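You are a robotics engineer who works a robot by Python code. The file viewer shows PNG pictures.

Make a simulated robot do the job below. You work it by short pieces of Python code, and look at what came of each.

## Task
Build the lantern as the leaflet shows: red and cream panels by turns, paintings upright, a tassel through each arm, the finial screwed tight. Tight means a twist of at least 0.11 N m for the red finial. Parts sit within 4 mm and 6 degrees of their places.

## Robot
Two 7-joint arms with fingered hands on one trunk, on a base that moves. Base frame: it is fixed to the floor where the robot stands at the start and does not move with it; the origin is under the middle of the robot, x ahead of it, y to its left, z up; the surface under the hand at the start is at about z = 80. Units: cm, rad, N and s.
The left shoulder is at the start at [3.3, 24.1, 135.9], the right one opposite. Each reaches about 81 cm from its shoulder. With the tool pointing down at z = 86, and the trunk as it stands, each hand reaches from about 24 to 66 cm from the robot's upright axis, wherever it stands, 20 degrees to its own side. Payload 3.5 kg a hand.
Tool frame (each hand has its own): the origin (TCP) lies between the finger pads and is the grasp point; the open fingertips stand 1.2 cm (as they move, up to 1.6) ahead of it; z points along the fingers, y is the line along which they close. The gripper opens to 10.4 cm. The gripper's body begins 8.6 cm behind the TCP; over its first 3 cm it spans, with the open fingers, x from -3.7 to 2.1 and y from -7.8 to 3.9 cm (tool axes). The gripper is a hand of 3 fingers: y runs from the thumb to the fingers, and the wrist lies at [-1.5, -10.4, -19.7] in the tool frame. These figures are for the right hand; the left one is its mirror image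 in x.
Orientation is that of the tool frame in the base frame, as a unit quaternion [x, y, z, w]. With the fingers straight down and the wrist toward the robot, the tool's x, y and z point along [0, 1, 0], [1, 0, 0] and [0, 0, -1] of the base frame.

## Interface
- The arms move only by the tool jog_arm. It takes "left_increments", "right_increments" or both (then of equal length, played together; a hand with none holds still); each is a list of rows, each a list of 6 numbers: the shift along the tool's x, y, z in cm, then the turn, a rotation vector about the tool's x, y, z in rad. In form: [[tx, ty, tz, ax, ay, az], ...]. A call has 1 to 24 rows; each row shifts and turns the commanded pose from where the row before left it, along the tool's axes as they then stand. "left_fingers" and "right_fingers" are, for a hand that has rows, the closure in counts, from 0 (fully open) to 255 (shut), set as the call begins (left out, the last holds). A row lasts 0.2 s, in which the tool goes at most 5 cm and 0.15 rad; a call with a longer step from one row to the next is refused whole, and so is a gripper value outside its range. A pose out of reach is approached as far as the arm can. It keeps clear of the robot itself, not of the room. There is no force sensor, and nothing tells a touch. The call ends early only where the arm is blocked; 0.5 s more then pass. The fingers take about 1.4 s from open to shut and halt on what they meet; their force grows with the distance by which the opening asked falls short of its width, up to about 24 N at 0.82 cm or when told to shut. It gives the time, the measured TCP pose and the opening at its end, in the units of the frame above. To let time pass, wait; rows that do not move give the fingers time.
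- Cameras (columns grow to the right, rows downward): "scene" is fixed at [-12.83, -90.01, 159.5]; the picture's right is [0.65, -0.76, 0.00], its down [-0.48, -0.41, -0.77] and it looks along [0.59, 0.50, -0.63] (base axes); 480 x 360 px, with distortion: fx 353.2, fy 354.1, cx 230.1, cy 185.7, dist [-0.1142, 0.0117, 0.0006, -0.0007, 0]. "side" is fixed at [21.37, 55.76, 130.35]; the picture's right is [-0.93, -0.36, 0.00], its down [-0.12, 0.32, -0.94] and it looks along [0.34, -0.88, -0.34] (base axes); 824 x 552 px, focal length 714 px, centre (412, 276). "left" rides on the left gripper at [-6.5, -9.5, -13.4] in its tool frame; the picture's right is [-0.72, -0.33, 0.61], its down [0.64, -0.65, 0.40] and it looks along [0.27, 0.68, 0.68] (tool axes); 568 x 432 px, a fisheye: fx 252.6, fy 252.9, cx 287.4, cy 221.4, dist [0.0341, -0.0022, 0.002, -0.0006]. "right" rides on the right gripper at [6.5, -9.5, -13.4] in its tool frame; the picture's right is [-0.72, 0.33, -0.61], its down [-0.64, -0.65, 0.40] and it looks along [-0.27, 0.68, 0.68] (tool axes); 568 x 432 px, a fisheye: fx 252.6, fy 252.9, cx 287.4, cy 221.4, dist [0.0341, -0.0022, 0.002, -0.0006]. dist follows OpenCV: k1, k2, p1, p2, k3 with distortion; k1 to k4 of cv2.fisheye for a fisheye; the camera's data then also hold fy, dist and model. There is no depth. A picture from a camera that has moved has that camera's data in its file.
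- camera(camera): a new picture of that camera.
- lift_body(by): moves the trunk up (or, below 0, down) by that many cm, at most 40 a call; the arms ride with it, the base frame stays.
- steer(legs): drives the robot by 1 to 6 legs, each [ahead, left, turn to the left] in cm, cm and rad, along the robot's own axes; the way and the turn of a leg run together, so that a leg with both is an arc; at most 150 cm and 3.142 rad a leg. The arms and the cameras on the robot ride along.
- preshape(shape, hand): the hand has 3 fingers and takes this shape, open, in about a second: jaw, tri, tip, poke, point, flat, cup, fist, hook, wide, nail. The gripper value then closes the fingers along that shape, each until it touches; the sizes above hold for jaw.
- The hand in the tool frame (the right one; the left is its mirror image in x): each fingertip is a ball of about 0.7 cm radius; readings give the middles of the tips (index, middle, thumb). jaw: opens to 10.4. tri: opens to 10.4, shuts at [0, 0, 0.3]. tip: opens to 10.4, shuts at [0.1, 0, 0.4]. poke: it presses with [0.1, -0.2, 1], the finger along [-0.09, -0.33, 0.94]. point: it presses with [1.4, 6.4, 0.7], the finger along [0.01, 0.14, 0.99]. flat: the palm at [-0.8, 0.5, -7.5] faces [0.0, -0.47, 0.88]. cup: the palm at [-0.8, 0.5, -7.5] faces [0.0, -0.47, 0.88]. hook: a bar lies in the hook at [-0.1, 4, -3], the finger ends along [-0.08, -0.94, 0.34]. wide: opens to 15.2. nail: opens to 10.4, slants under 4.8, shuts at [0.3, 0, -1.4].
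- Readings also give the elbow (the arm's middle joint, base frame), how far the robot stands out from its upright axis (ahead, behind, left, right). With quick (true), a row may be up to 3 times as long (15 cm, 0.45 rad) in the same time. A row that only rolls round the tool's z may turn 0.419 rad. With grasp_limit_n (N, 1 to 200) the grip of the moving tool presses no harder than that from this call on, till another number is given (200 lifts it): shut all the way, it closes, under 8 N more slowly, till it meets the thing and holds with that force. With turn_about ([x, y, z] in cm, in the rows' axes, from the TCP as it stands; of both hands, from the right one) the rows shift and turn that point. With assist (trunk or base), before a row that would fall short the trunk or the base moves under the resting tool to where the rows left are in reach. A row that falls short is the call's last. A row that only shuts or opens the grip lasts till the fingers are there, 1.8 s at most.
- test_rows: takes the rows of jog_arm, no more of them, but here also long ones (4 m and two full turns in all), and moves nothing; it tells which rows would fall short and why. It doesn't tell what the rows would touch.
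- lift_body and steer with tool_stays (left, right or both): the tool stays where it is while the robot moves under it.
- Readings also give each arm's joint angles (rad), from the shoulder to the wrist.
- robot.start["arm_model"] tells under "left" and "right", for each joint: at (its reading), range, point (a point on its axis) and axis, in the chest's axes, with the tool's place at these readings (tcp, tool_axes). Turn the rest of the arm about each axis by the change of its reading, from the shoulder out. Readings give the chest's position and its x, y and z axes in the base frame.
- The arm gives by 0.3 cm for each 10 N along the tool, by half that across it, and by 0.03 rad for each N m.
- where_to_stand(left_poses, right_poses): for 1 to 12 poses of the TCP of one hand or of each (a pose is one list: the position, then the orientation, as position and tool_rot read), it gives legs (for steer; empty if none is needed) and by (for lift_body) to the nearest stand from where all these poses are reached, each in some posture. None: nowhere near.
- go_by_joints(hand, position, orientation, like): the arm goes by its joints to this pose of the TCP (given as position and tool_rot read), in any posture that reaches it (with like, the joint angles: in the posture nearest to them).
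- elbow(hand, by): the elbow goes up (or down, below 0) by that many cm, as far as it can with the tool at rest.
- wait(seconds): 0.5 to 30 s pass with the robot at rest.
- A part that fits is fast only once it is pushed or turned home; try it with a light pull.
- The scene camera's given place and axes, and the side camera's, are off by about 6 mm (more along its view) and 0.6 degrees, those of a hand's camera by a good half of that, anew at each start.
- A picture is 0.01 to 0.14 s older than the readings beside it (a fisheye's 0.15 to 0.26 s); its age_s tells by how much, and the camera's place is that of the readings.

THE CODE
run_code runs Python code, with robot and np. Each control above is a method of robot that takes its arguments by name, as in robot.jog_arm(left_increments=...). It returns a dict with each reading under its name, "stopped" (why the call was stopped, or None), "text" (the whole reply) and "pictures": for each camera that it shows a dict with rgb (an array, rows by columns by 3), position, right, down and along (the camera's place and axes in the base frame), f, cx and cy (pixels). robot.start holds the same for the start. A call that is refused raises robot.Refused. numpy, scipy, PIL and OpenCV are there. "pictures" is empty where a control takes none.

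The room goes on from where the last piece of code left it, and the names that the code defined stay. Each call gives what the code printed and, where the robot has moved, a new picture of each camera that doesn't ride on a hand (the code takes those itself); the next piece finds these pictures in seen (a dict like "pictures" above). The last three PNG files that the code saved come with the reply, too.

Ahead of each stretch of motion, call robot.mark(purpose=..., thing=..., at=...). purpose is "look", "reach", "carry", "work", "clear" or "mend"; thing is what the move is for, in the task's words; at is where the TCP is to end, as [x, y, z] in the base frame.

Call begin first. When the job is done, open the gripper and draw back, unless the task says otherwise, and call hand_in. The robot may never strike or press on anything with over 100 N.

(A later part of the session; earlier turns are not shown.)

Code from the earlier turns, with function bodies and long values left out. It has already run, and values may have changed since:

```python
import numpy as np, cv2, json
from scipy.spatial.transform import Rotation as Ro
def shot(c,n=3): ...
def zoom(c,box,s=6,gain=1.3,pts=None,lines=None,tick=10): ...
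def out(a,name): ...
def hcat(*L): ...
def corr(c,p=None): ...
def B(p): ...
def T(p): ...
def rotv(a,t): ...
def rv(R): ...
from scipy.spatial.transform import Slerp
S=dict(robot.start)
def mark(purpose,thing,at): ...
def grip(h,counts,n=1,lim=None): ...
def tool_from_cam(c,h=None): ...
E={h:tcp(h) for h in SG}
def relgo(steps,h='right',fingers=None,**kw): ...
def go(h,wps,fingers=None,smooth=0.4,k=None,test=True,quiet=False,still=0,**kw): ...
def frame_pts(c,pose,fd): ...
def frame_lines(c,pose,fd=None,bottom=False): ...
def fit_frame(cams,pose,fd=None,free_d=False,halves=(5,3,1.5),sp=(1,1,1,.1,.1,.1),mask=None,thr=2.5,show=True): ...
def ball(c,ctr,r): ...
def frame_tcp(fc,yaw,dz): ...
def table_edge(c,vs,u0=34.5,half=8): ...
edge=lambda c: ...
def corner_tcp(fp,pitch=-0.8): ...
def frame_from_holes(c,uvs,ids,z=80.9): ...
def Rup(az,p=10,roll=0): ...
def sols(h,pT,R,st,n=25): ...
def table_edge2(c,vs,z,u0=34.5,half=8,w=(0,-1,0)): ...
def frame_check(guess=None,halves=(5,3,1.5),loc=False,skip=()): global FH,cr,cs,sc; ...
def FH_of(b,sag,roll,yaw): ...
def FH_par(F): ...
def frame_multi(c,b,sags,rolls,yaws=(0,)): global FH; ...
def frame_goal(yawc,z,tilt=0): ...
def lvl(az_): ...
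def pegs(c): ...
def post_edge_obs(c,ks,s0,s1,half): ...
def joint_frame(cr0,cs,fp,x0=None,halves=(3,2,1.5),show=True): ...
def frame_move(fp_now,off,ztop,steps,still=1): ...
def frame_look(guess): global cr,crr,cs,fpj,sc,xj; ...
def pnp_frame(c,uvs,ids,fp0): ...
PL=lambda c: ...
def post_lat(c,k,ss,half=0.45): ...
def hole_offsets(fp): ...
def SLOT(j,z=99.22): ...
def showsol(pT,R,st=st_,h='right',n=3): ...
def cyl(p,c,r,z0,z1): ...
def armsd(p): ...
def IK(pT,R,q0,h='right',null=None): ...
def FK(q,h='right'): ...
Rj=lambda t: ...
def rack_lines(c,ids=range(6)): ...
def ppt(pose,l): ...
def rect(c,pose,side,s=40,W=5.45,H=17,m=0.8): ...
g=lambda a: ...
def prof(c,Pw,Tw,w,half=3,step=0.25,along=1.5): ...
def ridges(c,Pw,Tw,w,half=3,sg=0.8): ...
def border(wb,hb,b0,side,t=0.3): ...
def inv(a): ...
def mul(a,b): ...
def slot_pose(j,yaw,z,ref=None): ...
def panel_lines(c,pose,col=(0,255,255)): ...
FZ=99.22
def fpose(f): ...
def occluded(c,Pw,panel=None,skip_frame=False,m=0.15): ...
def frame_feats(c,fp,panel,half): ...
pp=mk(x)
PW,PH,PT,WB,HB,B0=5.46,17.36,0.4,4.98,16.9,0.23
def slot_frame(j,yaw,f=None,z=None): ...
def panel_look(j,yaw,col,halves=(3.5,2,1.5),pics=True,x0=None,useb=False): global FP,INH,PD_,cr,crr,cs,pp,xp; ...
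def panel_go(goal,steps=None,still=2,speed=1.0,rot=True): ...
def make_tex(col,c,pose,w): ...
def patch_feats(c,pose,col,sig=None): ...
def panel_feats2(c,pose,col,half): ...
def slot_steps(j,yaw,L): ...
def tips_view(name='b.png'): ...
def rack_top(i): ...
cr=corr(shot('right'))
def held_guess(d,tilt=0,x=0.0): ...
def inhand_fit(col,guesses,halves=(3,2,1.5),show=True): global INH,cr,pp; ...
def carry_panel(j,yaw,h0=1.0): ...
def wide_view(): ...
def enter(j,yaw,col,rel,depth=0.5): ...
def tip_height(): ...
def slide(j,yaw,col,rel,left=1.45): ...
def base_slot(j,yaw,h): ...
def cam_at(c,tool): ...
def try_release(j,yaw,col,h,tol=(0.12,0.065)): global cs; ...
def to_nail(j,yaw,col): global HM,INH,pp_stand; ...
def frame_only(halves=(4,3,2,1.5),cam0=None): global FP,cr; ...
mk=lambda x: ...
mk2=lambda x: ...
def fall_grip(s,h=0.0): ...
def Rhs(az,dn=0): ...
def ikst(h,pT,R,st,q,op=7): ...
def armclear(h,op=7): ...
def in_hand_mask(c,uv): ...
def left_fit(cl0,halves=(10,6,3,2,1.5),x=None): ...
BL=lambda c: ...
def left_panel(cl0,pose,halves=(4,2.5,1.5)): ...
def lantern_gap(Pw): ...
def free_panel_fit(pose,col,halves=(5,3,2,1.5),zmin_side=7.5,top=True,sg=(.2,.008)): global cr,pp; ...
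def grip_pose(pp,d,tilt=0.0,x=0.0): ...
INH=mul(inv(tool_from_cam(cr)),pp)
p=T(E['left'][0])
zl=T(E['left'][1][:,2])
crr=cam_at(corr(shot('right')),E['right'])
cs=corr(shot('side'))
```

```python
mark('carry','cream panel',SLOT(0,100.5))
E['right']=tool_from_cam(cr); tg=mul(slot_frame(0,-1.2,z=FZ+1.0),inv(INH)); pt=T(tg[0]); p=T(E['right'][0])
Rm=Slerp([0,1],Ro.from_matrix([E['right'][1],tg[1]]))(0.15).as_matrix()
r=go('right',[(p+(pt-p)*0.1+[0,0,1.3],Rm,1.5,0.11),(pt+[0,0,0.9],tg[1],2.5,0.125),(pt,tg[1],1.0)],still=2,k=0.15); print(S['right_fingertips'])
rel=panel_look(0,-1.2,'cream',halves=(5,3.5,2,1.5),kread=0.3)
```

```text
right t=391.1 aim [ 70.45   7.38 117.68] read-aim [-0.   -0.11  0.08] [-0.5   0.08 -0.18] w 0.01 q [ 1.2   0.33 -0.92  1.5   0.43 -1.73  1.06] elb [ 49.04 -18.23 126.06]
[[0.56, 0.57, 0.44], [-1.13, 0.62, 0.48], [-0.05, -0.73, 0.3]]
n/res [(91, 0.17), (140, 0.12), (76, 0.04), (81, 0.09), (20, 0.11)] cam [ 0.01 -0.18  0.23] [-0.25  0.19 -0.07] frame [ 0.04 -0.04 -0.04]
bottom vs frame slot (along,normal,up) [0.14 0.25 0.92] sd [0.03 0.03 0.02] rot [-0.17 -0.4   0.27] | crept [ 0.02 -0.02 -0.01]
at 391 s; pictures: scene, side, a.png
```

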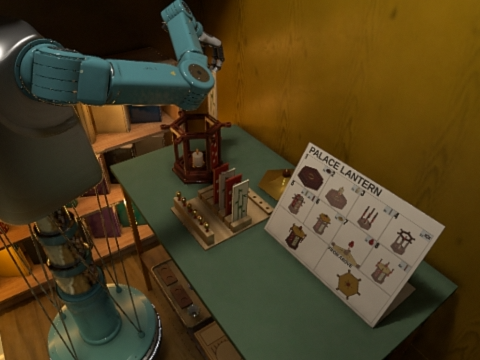

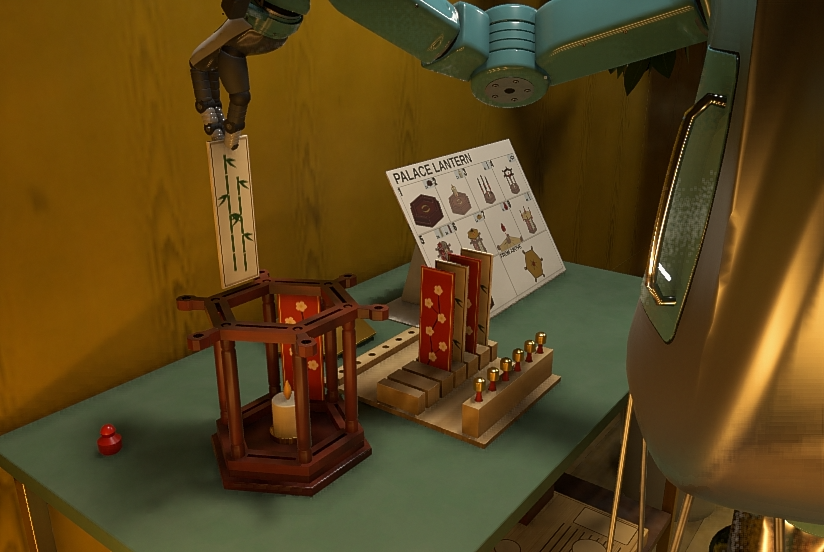

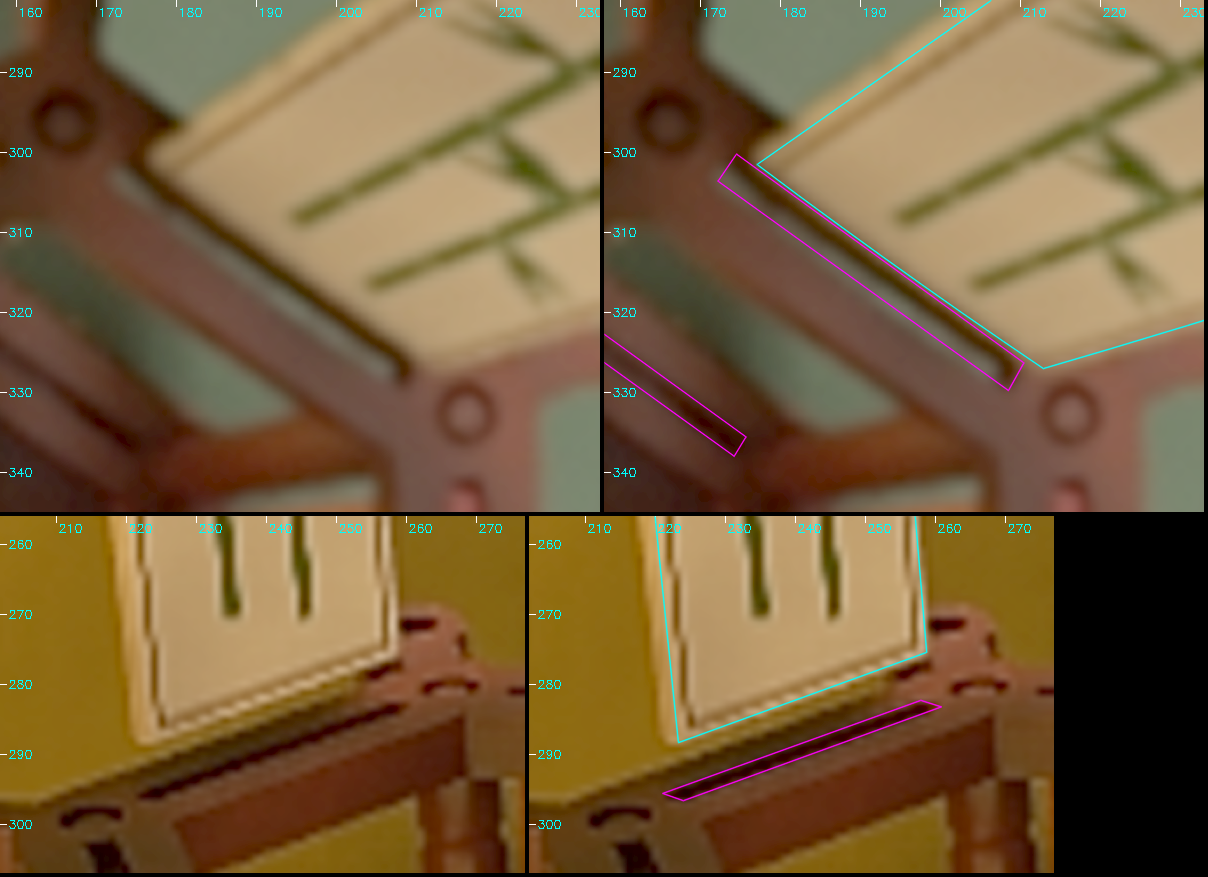

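```python
panel_go(slot_frame(0,-1.2,z=FZ+0.3),rot=False)
rel=panel_look(0,-1.2,'cream',pics=False)
if np.abs(rel[0][:2]).max()<0.15: rel=enter(0,-1.2,'cream',rel)
```

```text
right t=392.0 aim [ 70.49   7.46 116.98] read-aim [-0.25 -0.12  0.18] [-0.05  0.01  0.07] w 0.01 q [ 1.19  0.33 -0.92  1.51  0.42 -1.73  1.07] elb [ 48.71 -18.23 125.41]
n/res [(93, 0.18), (130, 0.12), (76, 0.03), (81, 0.1), (21, 0.13)] cam [ 0.07  0.06 -0.  ] [-0.02 -0.05 -0.02] frame [ 0.05 -0.04 -0.05]
bottom vs frame slot (along,normal,up) [ 0.08 -0.04  0.29] sd [0.03 0.03 0.02] rot [-0.19 -0.4   0.25] | crept [-0.01  0.01  0.01]
right t=393.1 aim [ 70.5    7.46 116.19] read-aim [-0.24  0.08  0.13] w 0.01 [[0.56, 0.57, 0.44], [-1.13, 0.62, 0.48], [-0.05, -0.73, 0.3]]
n/res [(88, 0.14), (128, 0.12), (76, 0.03), (72, 0.09), (22, 0.09)] cam [-0.05 -0.02  0.07] [ 0.04 -0.03  0.01] frame [ 0.05 -0.05 -0.07]
bottom vs frame slot (along,normal,up) [-0.07  0.03 -0.55] sd [0.03 0.03 0.02] rot [-0.27 -0.34  0.33] | crept [ 0.01 -0.03 -0.02]
  at frame top [-0.07  0.03]  bottom vs base slot [-0.01  0.08 15.69] yaw 0.26
at 393 s; pictures: scene, side, a.png
```

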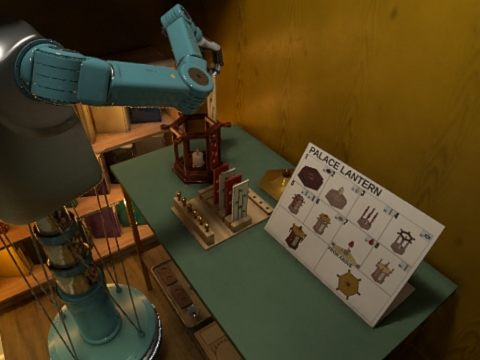

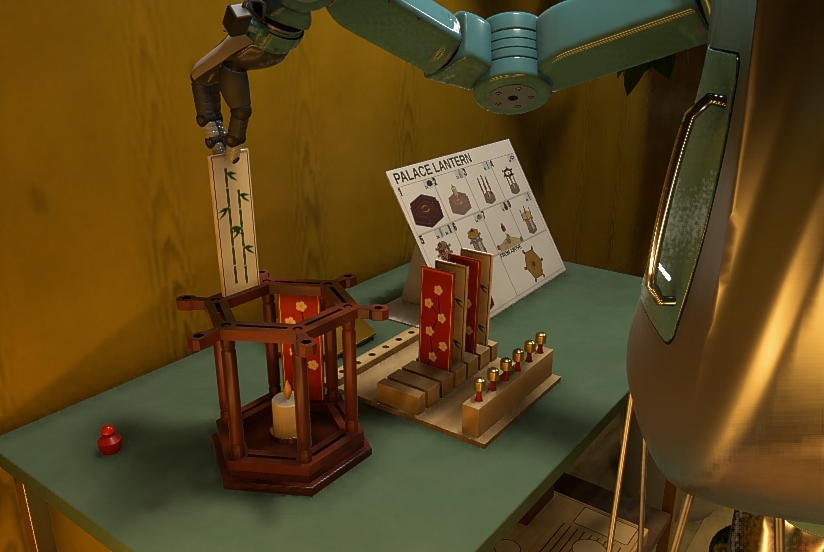

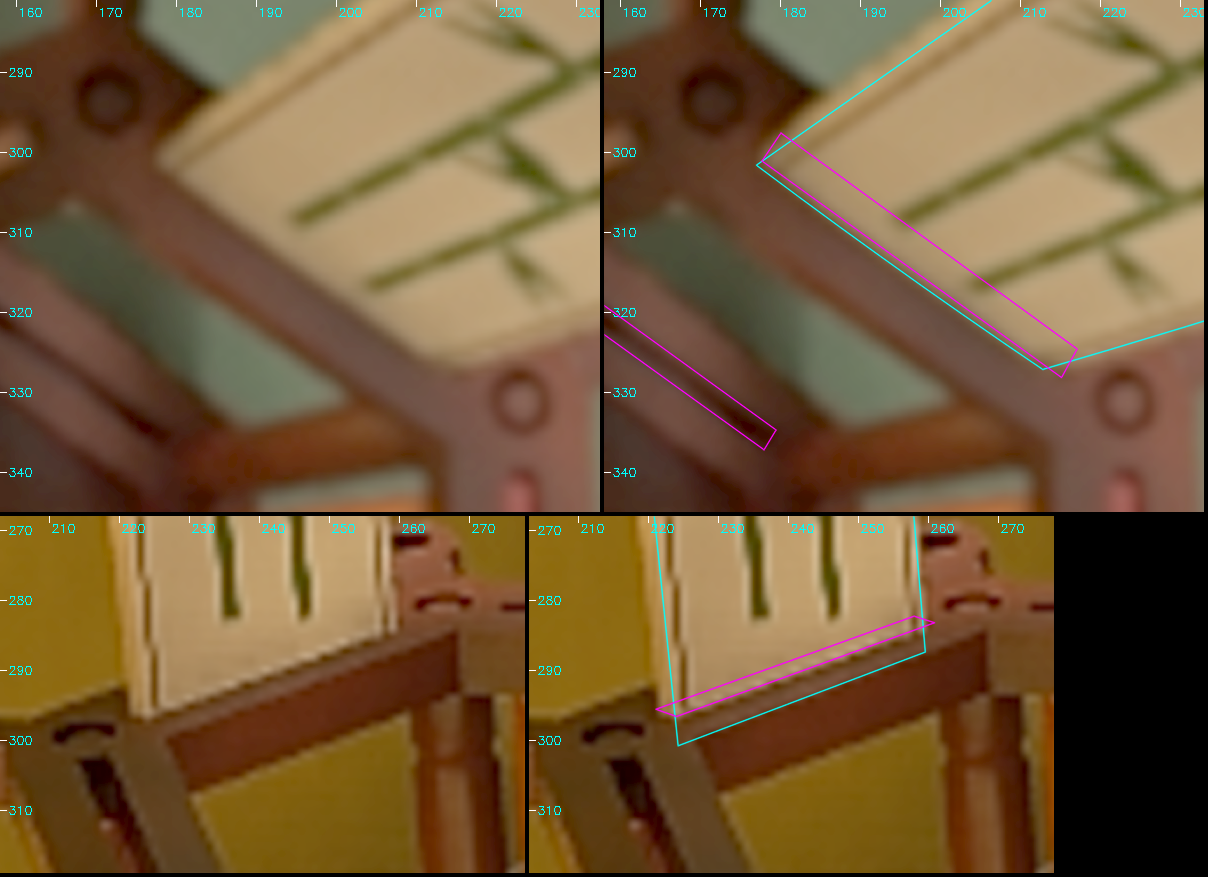

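```python
def slide(j,yaw,col,h=0.7):
    E['right']=tool_from_cam(cr); p=T(E['right'][0]); d=T(base_slot(j,yaw,h)[0]-pp[0])
    go('right',[(p+d,None,2.3)],smooth=0.3,still=2,k=0)
    r=panel_look(j,yaw,col); tips_view(); return r
rel=slide(0,-1.2,'cream')
```

```text
right t=395.4 aim [ 70.48   7.49 101.13] read-aim [-0.37  0.05  0.19] [-0.1  -0.03  0.01] w 0.01 q [ 0.96  0.32 -1.04  1.36  0.26 -1.4   1.19] elb [ 45.61 -18.73 119.19]
n/res [(60, 0.18), (130, 0.15), (60, 0.05), (34, 0.07), (26, 0.15)] cam [-0.18  0.   -0.08] [ 0.13  0.32 -0.06] frame [0.04 0.02 0.34]
bottom vs frame slot (along,normal,up) [  0.06  -0.04 -15.53] sd [0.04 0.06 0.04] rot [-0.16 -0.63 -0.19] | crept [-0.04 -0.03  0.01]
  at frame top [-0.11  0.  ]  bottom vs base slot [-0.  -0.   0.7] yaw 0.15
tips in panel frame (from top) [[-0.86  0.71 -0.29]
 [ 0.82  0.79 -0.33]
 [-0.23 -0.58 -0.24]] over frame [1.52 1.5  1.58]
at 395 s; pictures: scene, side, a.png, b.png
```

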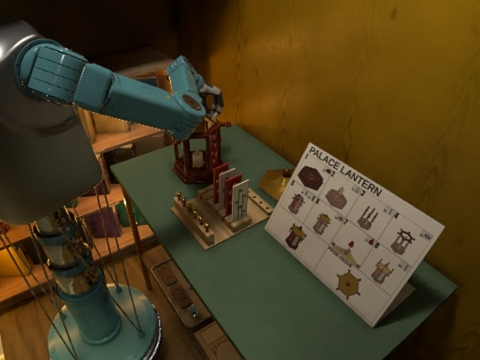

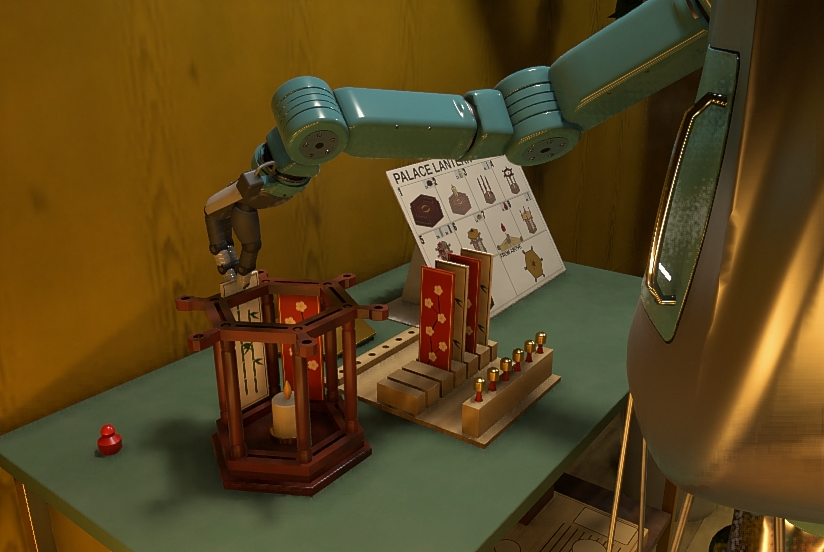

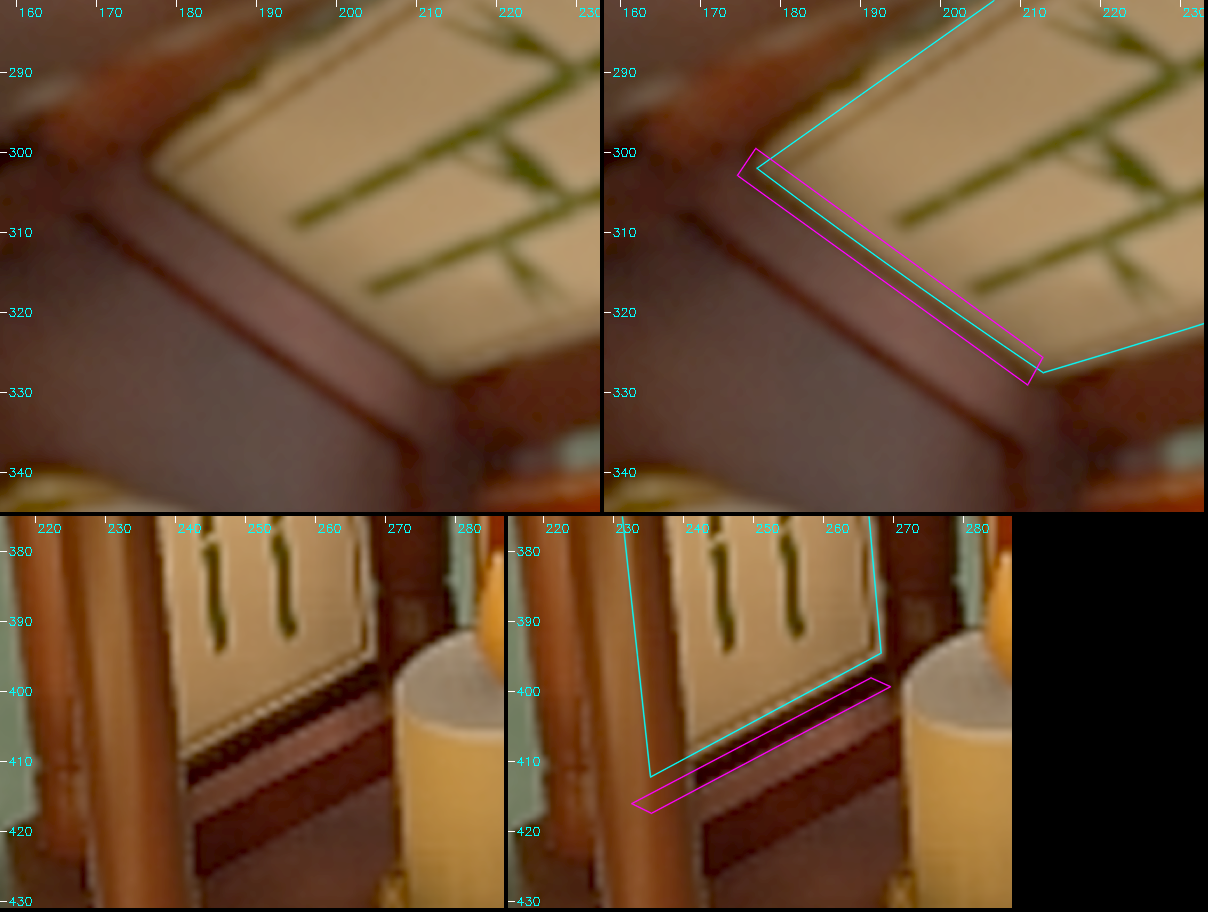

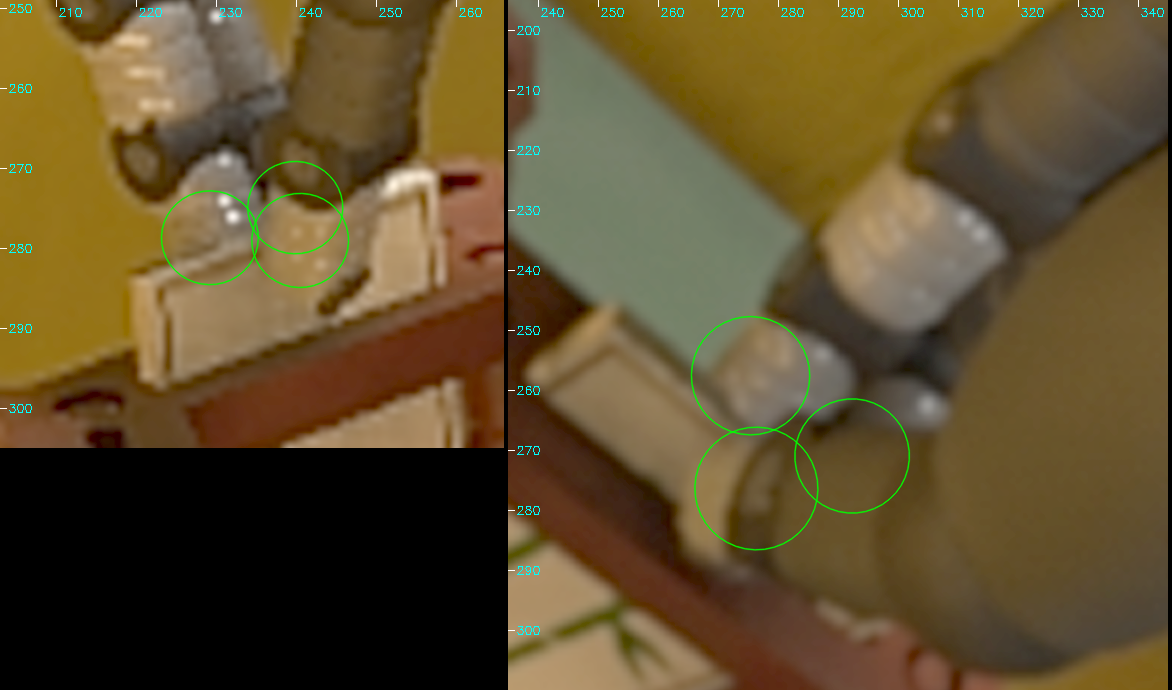

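```python
E['right']=tool_from_cam(cr)
r=relgo(slot_steps(0,-1.2,[[0,0,-0.25],[0,0,-0.2],[0,0,0],[0,0,0]]))
rel=panel_look(0,-1.2,'cream'); tips_view()
```

```text
right t=396.3 aim [ 70.42   7.58 100.7 ] read-aim [-0.3   0.05  0.28] w 0.01 [[0.56, 0.57, 0.44], [-1.13, 0.62, 0.48], [-0.05, -0.73, 0.3]]
n/res [(57, 0.3), (132, 0.14), (60, 0.07), (41, 0.1), (20, 0.14)] cam [ 0.11 -0.    0.03] [-0.05 -0.35  0.06] frame [0.03 0.03 0.33]
bottom vs frame slot (along,normal,up) [  0.01  -0.1  -15.97] sd [0.04 0.06 0.04] rot [-0.32 -0.45 -0.03] | crept [-0.01 -0.   -0.03]
  at frame top [-0.11 -0.01]  bottom vs base slot [-0.05 -0.07  0.26] yaw 0.31
tips in panel frame (from top) [[-0.85  0.75 -0.32]
 [ 0.84  0.83 -0.37]
 [-0.22 -0.55 -0.27]] over frame [1.05 1.02 1.12]
at 396 s; pictures: scene, side, a.png, b.png
```

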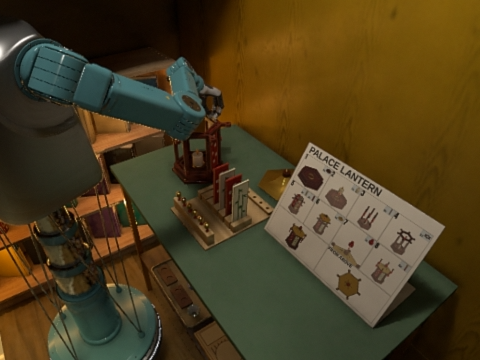

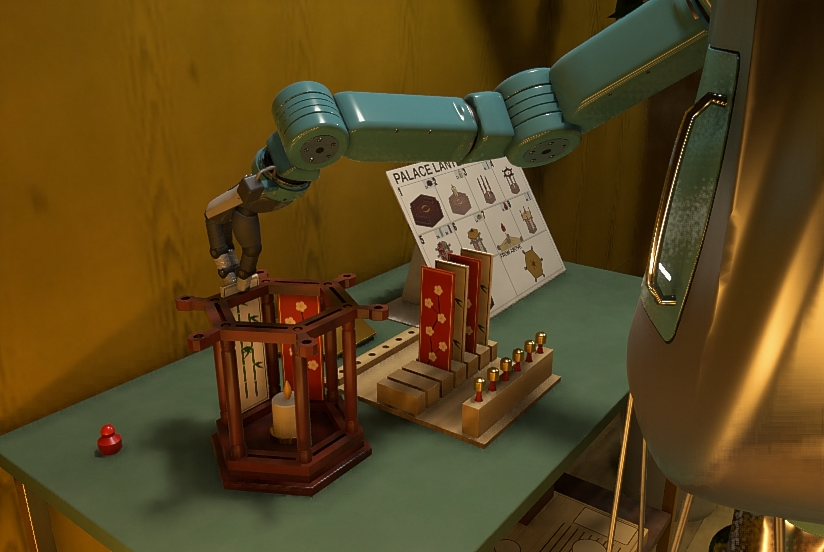

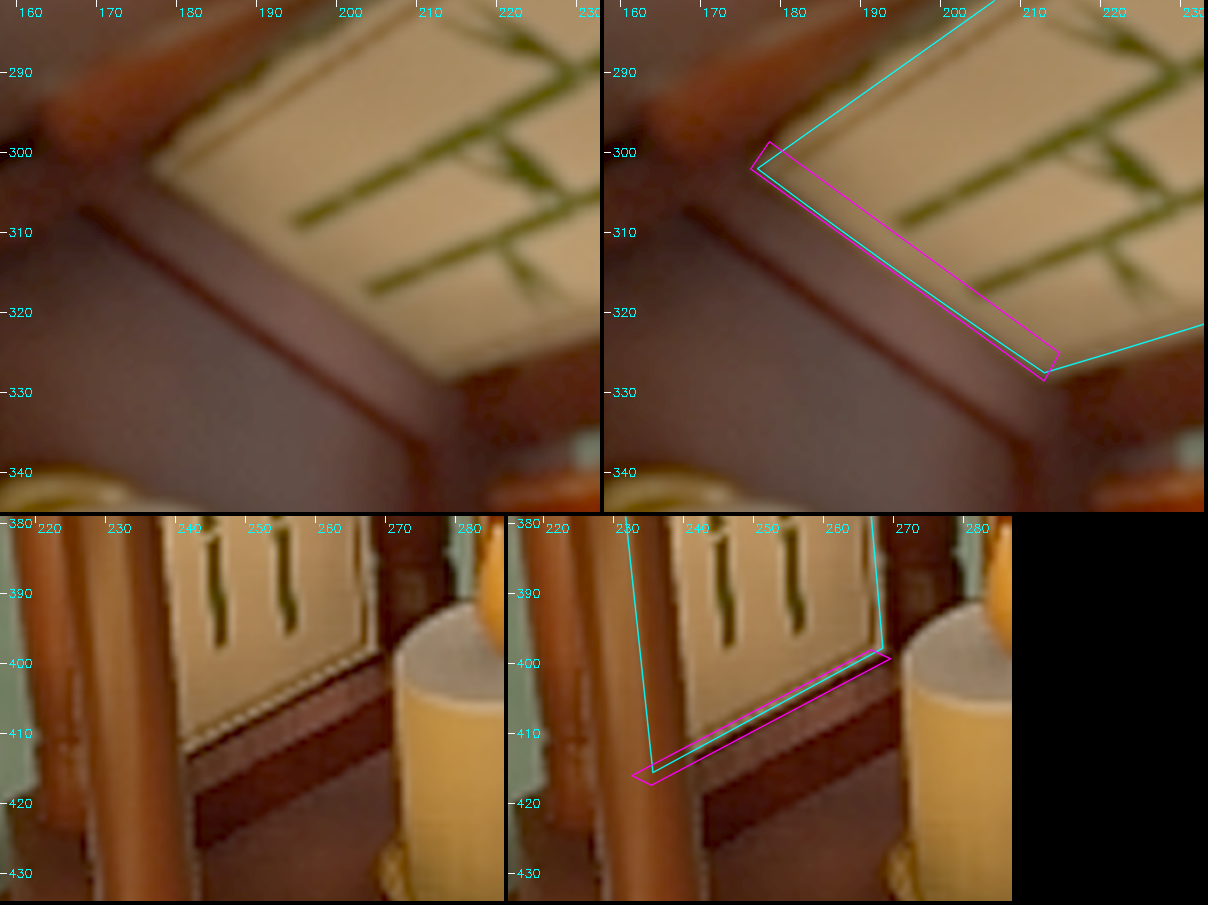

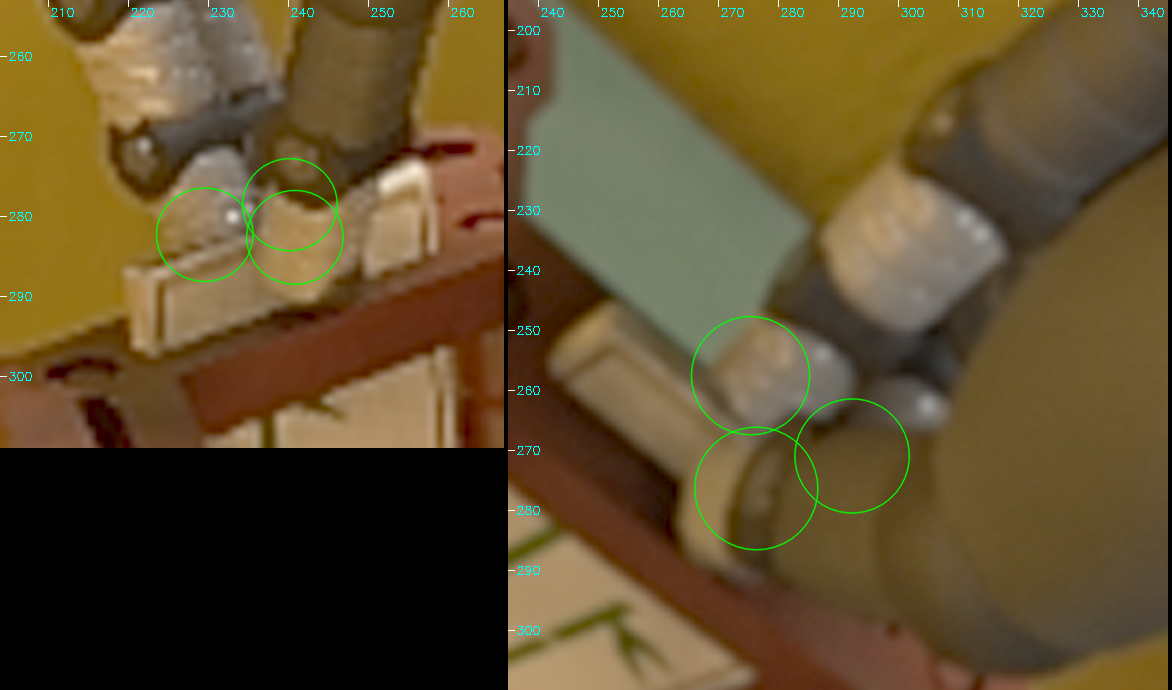

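```python
E['right']=tool_from_cam(cr)
r=relgo(slot_steps(0,-1.2,[[0.02,0.04,-0.15],[0,0,-0.12],[0,0,0],[0,0,0]]))
rel=panel_look(0,-1.2,'cream'); tips_view()
```

```text
right t=397.2 aim [ 70.48   7.55 100.41] read-aim [-0.33  0.1   0.55] w 0.01 [[0.56, 0.57, 0.44], [-1.13, 0.62, 0.48], [-0.05, -0.73, 0.3]]
n/res [(54, 0.27), (132, 0.13), (60, 0.08), (42, 0.2), (21, 0.15)] cam [ 0.23 -0.14 -0.13] [-0.11 -0.35  0.09] frame [0.06 0.04 0.35]
bottom vs frame slot (along,normal,up) [  0.05  -0.04 -16.43] sd [0.05 0.08 0.07] rot [-0.92 -0.11 -1.44] | crept [-0.09  0.11  0.41]
  at frame top [0.02 0.22]  bottom vs base slot [-0.03  0.02 -0.2 ] yaw -1.09
tips in panel frame (from top) [[-0.98  0.49  0.08]
 [ 0.7   0.62  0.04]
 [-0.32 -0.79  0.12]] over frame [0.99 0.95 1.06]
at 397 s; pictures: scene, side, a.png, b.png
```

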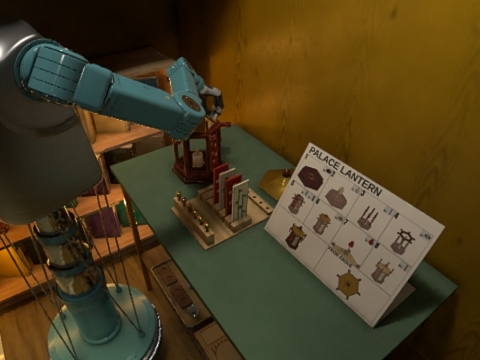

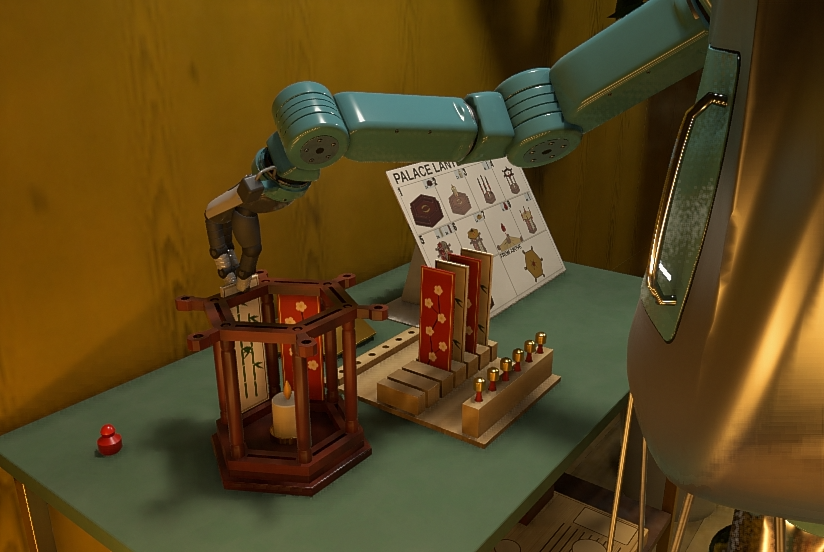

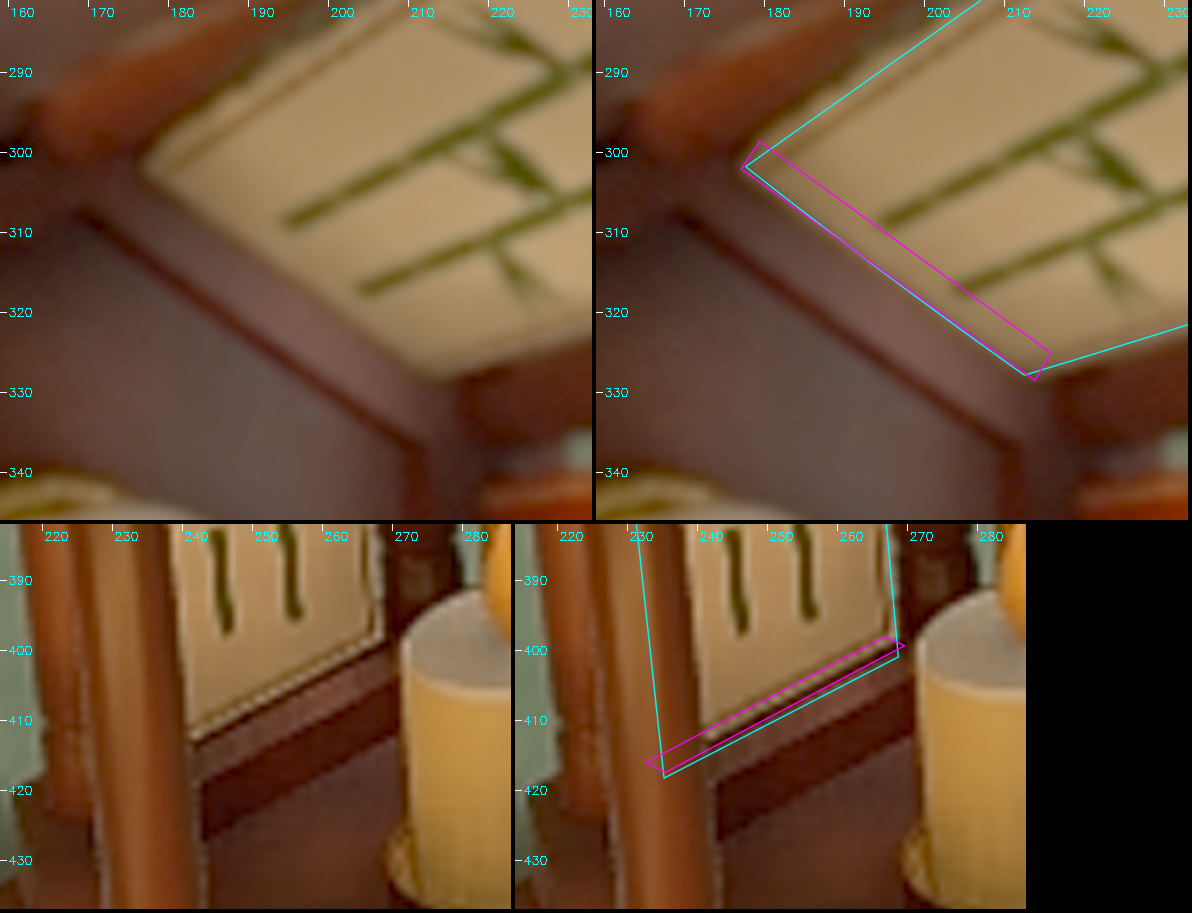

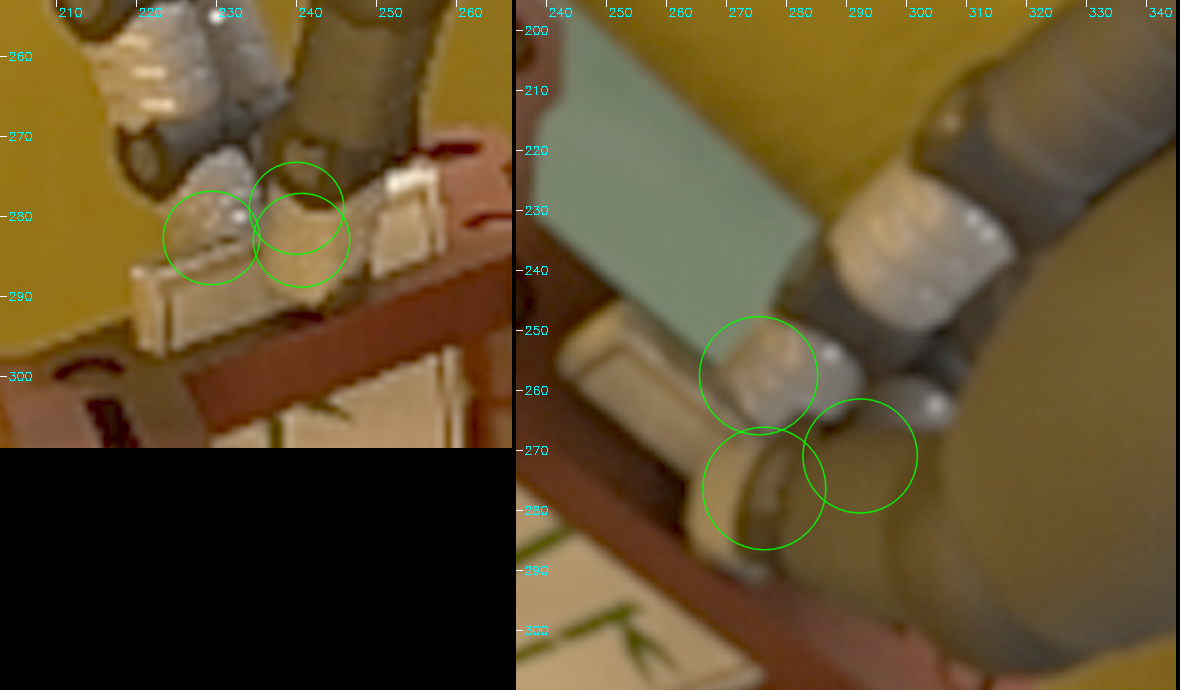

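```python
INH=(INH[0]-[-0.09,0.11,0.41],INH[1]); INH=(INH[0],rotv([1,0,0],np.radians(3.5))@np.diag([-1.,1,-1]))
E['right']=(tool_from_cam(cr)[0]+B([0,0,-0.24]),tool_from_cam(cr)[1])
r=relgo(slot_steps(0,-1.2,[[0,0,0.33],[0,0,0],[0,0,0]]))
rel=panel_look(0,-1.2,'cream',halves=(2.5,2,1.5),pics=False); rel=panel_look(0,-1.2,'cream',halves=(2,1.5)); tips_view()
```

```text
right t=397.9 aim [ 70.48   7.56 100.71] read-aim [-0.36  0.01  0.16] w 0.01 [[0.56, 0.57, 0.44], [-1.13, 0.62, 0.48], [-0.05, -0.73, 0.3]]
n/res [(58, 0.27), (130, 0.11), (60, 0.06), (35, 0.1), (24, 0.13)] cam [-0.05  0.1  -0.08] [ 0.08  0.28 -0.07] frame [ 0.03 -0.01  0.15]
bottom vs frame slot (along,normal,up) [ -0.01  -0.16 -15.9 ] sd [0.04 0.06 0.05] rot [-0.44 -0.36  0.17] | crept [0.01 0.   0.  ]
  at frame top [-0.11 -0.04]  bottom vs base slot [-0.02 -0.13  0.33] yaw 0.32
n/res [(58, 0.25), (130, 0.11), (59, 0.06), (35, 0.1), (20, 0.11)] cam [-0.04  0.09 -0.07] [ 0.06  0.26 -0.06] frame [ 0.03 -0.01  0.15]
bottom vs frame slot (along,normal,up) [ -0.01  -0.16 -15.9 ] sd [0.04 0.06 0.05] rot [-0.45 -0.35  0.17] | crept [ 0.  0. -0.]
  at frame top [-0.11 -0.04]  bottom vs base slot [-0.02 -0.13  0.33] yaw 0.32
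tips in panel frame (from top) [[-0.85  0.74 -0.33]
 [ 0.84  0.82 -0.37]
 [-0.22 -0.56 -0.28]] over frame [1.12 1.08 1.18]
at 398 s; pictures: scene, side, a.png, b.png
```

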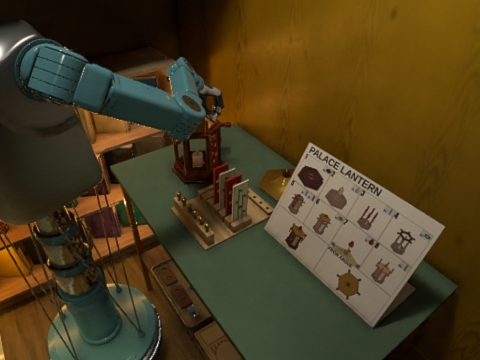

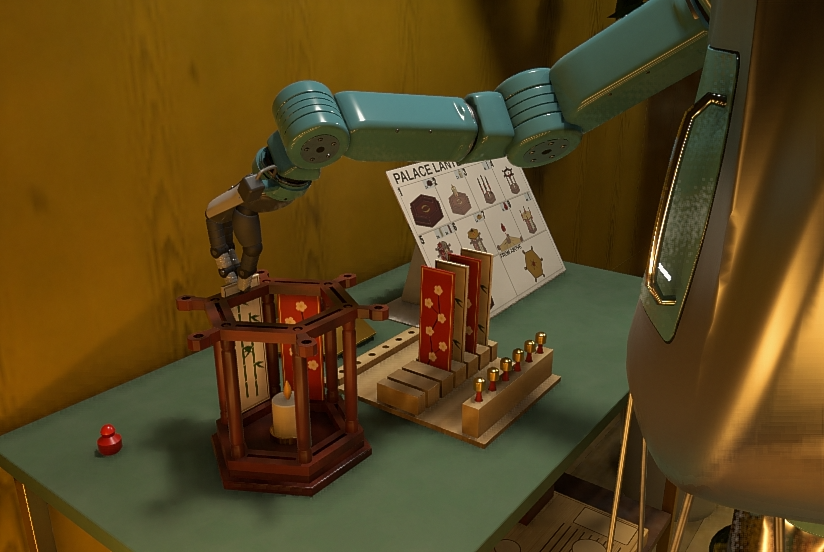

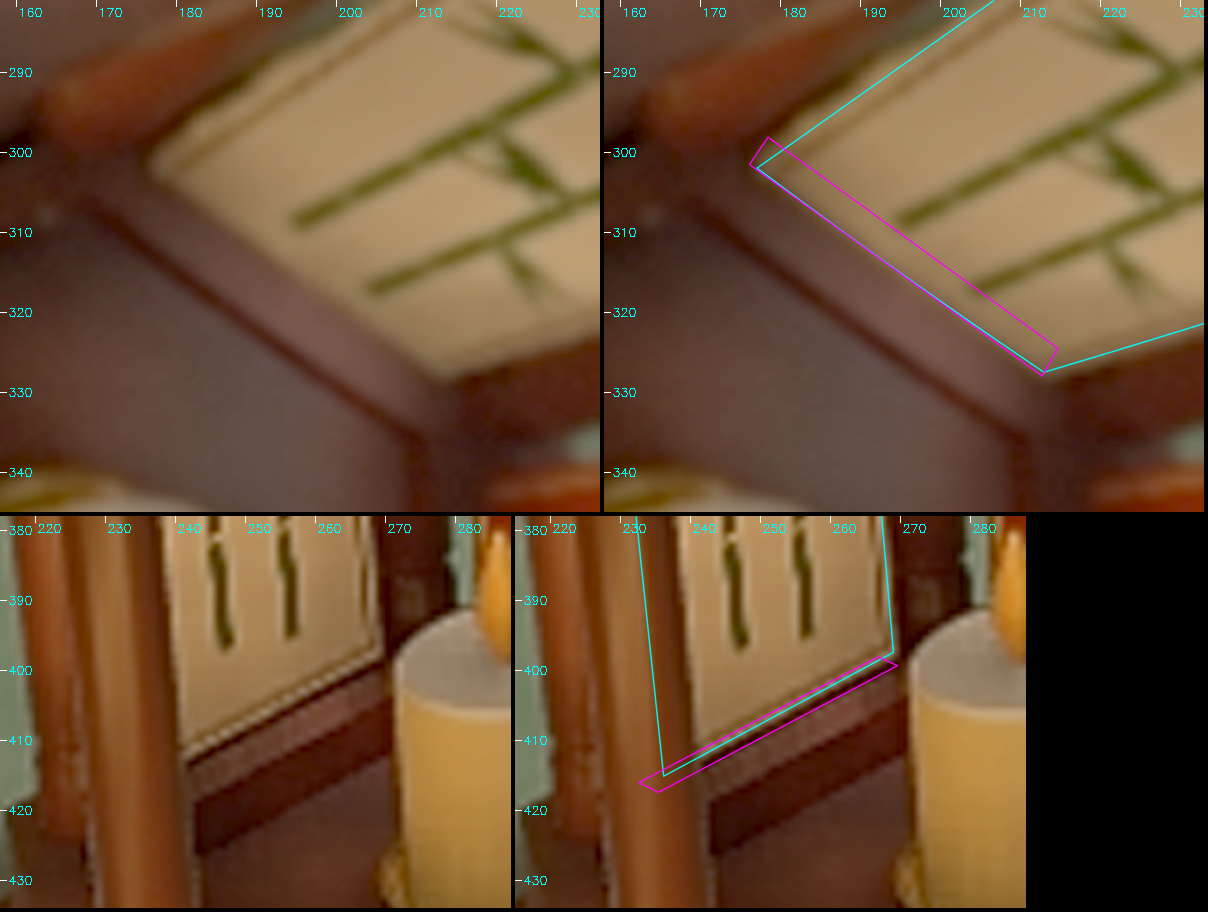

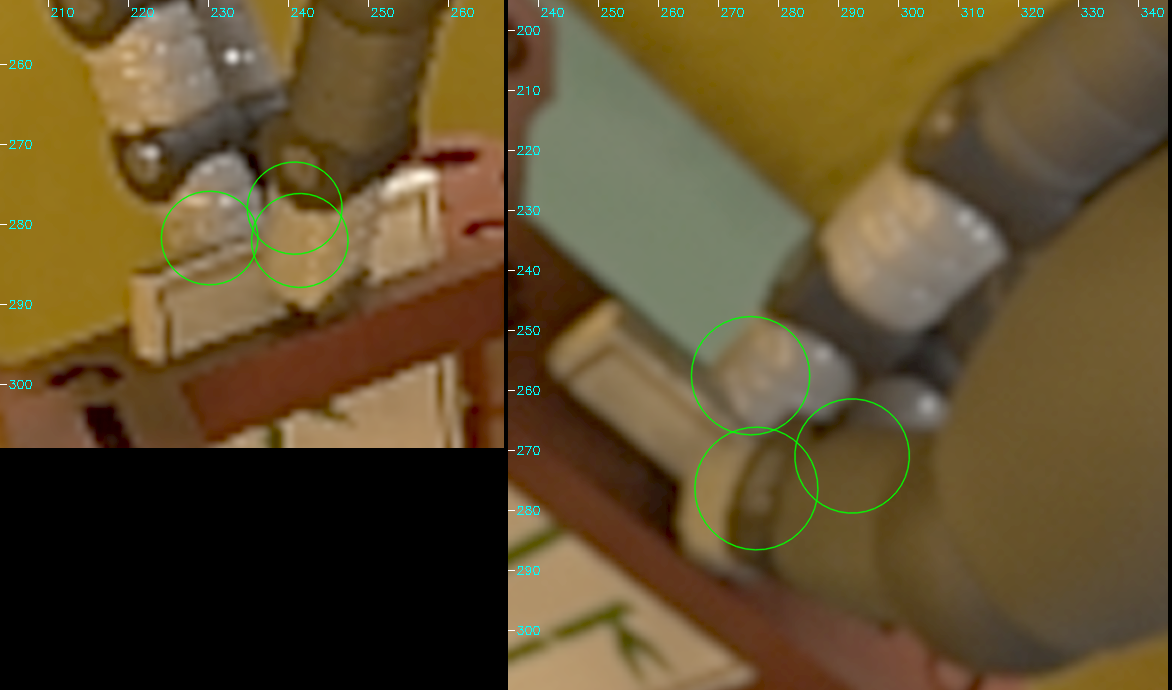

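```python
def release_view():
    global cs,crr
    grip('right',232,n=1)
    crr=corr(shot('right')); cs=corr(shot('side')); out(hcat(zoom(crr,(150,200,330,350),4,1.9),zoom(cs,(200,250,390,480),3,1.6)),'c.png')
release_view()
```

```text
right t=399.3 width 0.79 [[0.53, 1.22, 0.45], [-1.05, 1.09, 0.36], [0.0, -1.17, 0.37]]
at 399 s; pictures: scene, side, c.png
```

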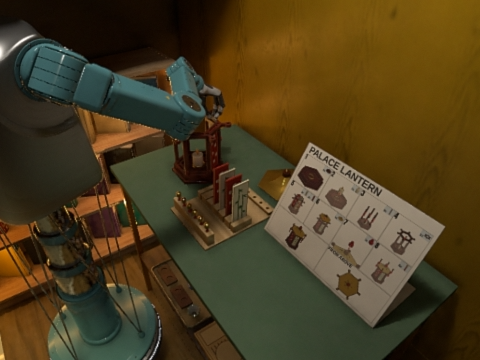

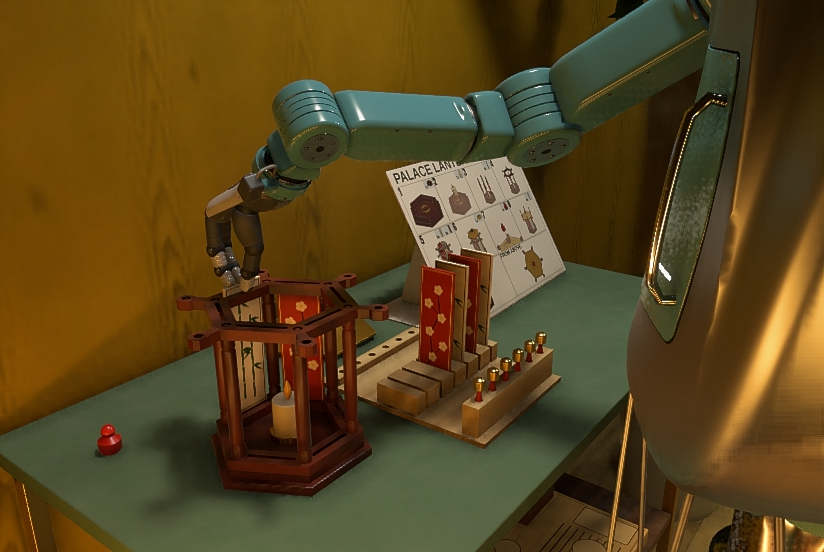

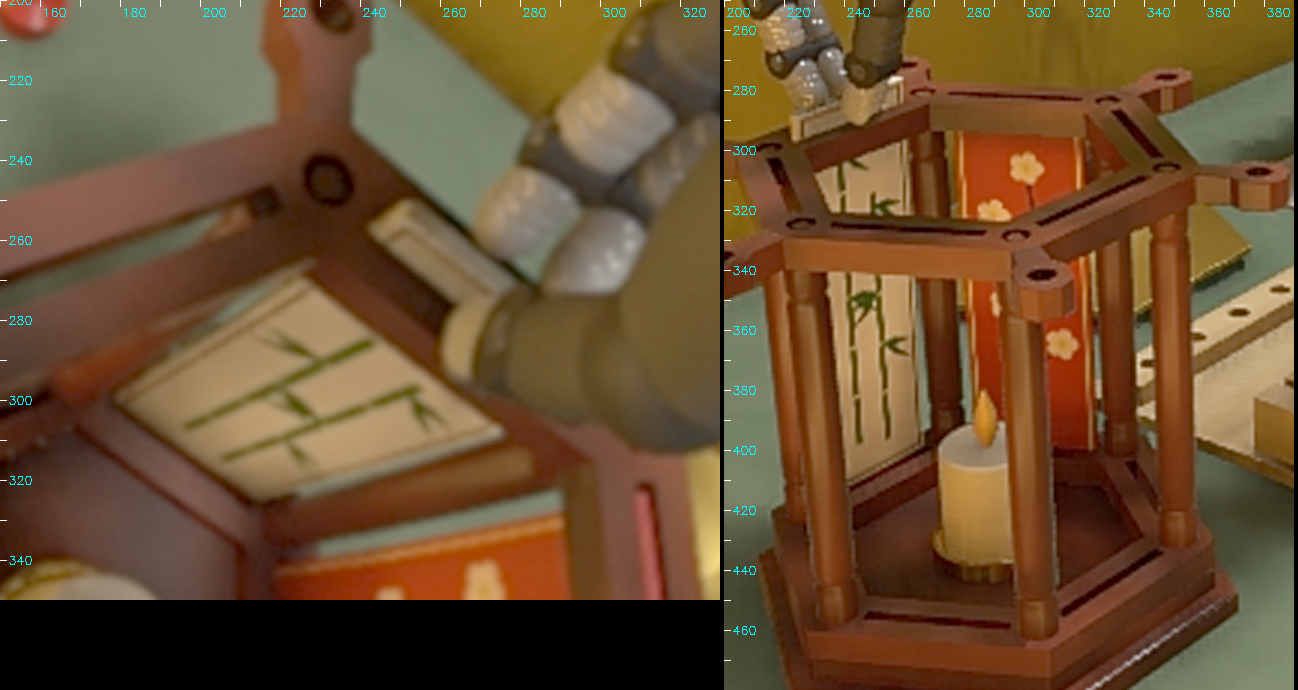

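```python
E['right']=tool_from_cam(cr)
INH=(INH[0]+[0,0.3,0.33],INH[1])
rel=panel_look(0,-1.2,'cream',pics=False); rel=panel_look(0,-1.2,'cream'); tips_view()
```

```text
n/res [(59, 0.21), (129, 0.12), (60, 0.07), (37, 0.14), (28, 0.22)] cam [ 0.01 -0.09 -0.07] [-0.03 -0.03 -0.02] frame [ 0.03 -0.02  0.04]
bottom vs frame slot (along,normal,up) [ -0.02   0.36 -16.2 ] sd [0.04 0.05 0.03] rot [1.41 0.09 1.29] | crept [-0.09  0.22  0.08]
  at frame top [ 0.01 -0.04]  bottom vs base slot [-0.01  0.4   0.03] yaw 1.33
n/res [(61, 0.21), (129, 0.13), (61, 0.07), (37, 0.13), (27, 0.2)] cam [ 0.   -0.09 -0.07] [-0.02 -0.01 -0.02] frame [ 0.03 -0.02  0.04]
bottom vs frame slot (along,normal,up) [ -0.02   0.37 -16.21] sd [0.04 0.05 0.03] rot [1.46 0.06 1.31] | crept [-0.  0.  0.]
  at frame top [ 0.01 -0.04]  bottom vs base slot [-0.    0.41  0.03] yaw 1.35
tips in panel frame (from top) [[-1.02  1.44  0.04]
 [ 0.56  1.3   0.13]
 [-0.49 -0.95  0.05]] over frame [1.23 1.31 1.17]
at 399 s; pictures: a.png, b.png
```

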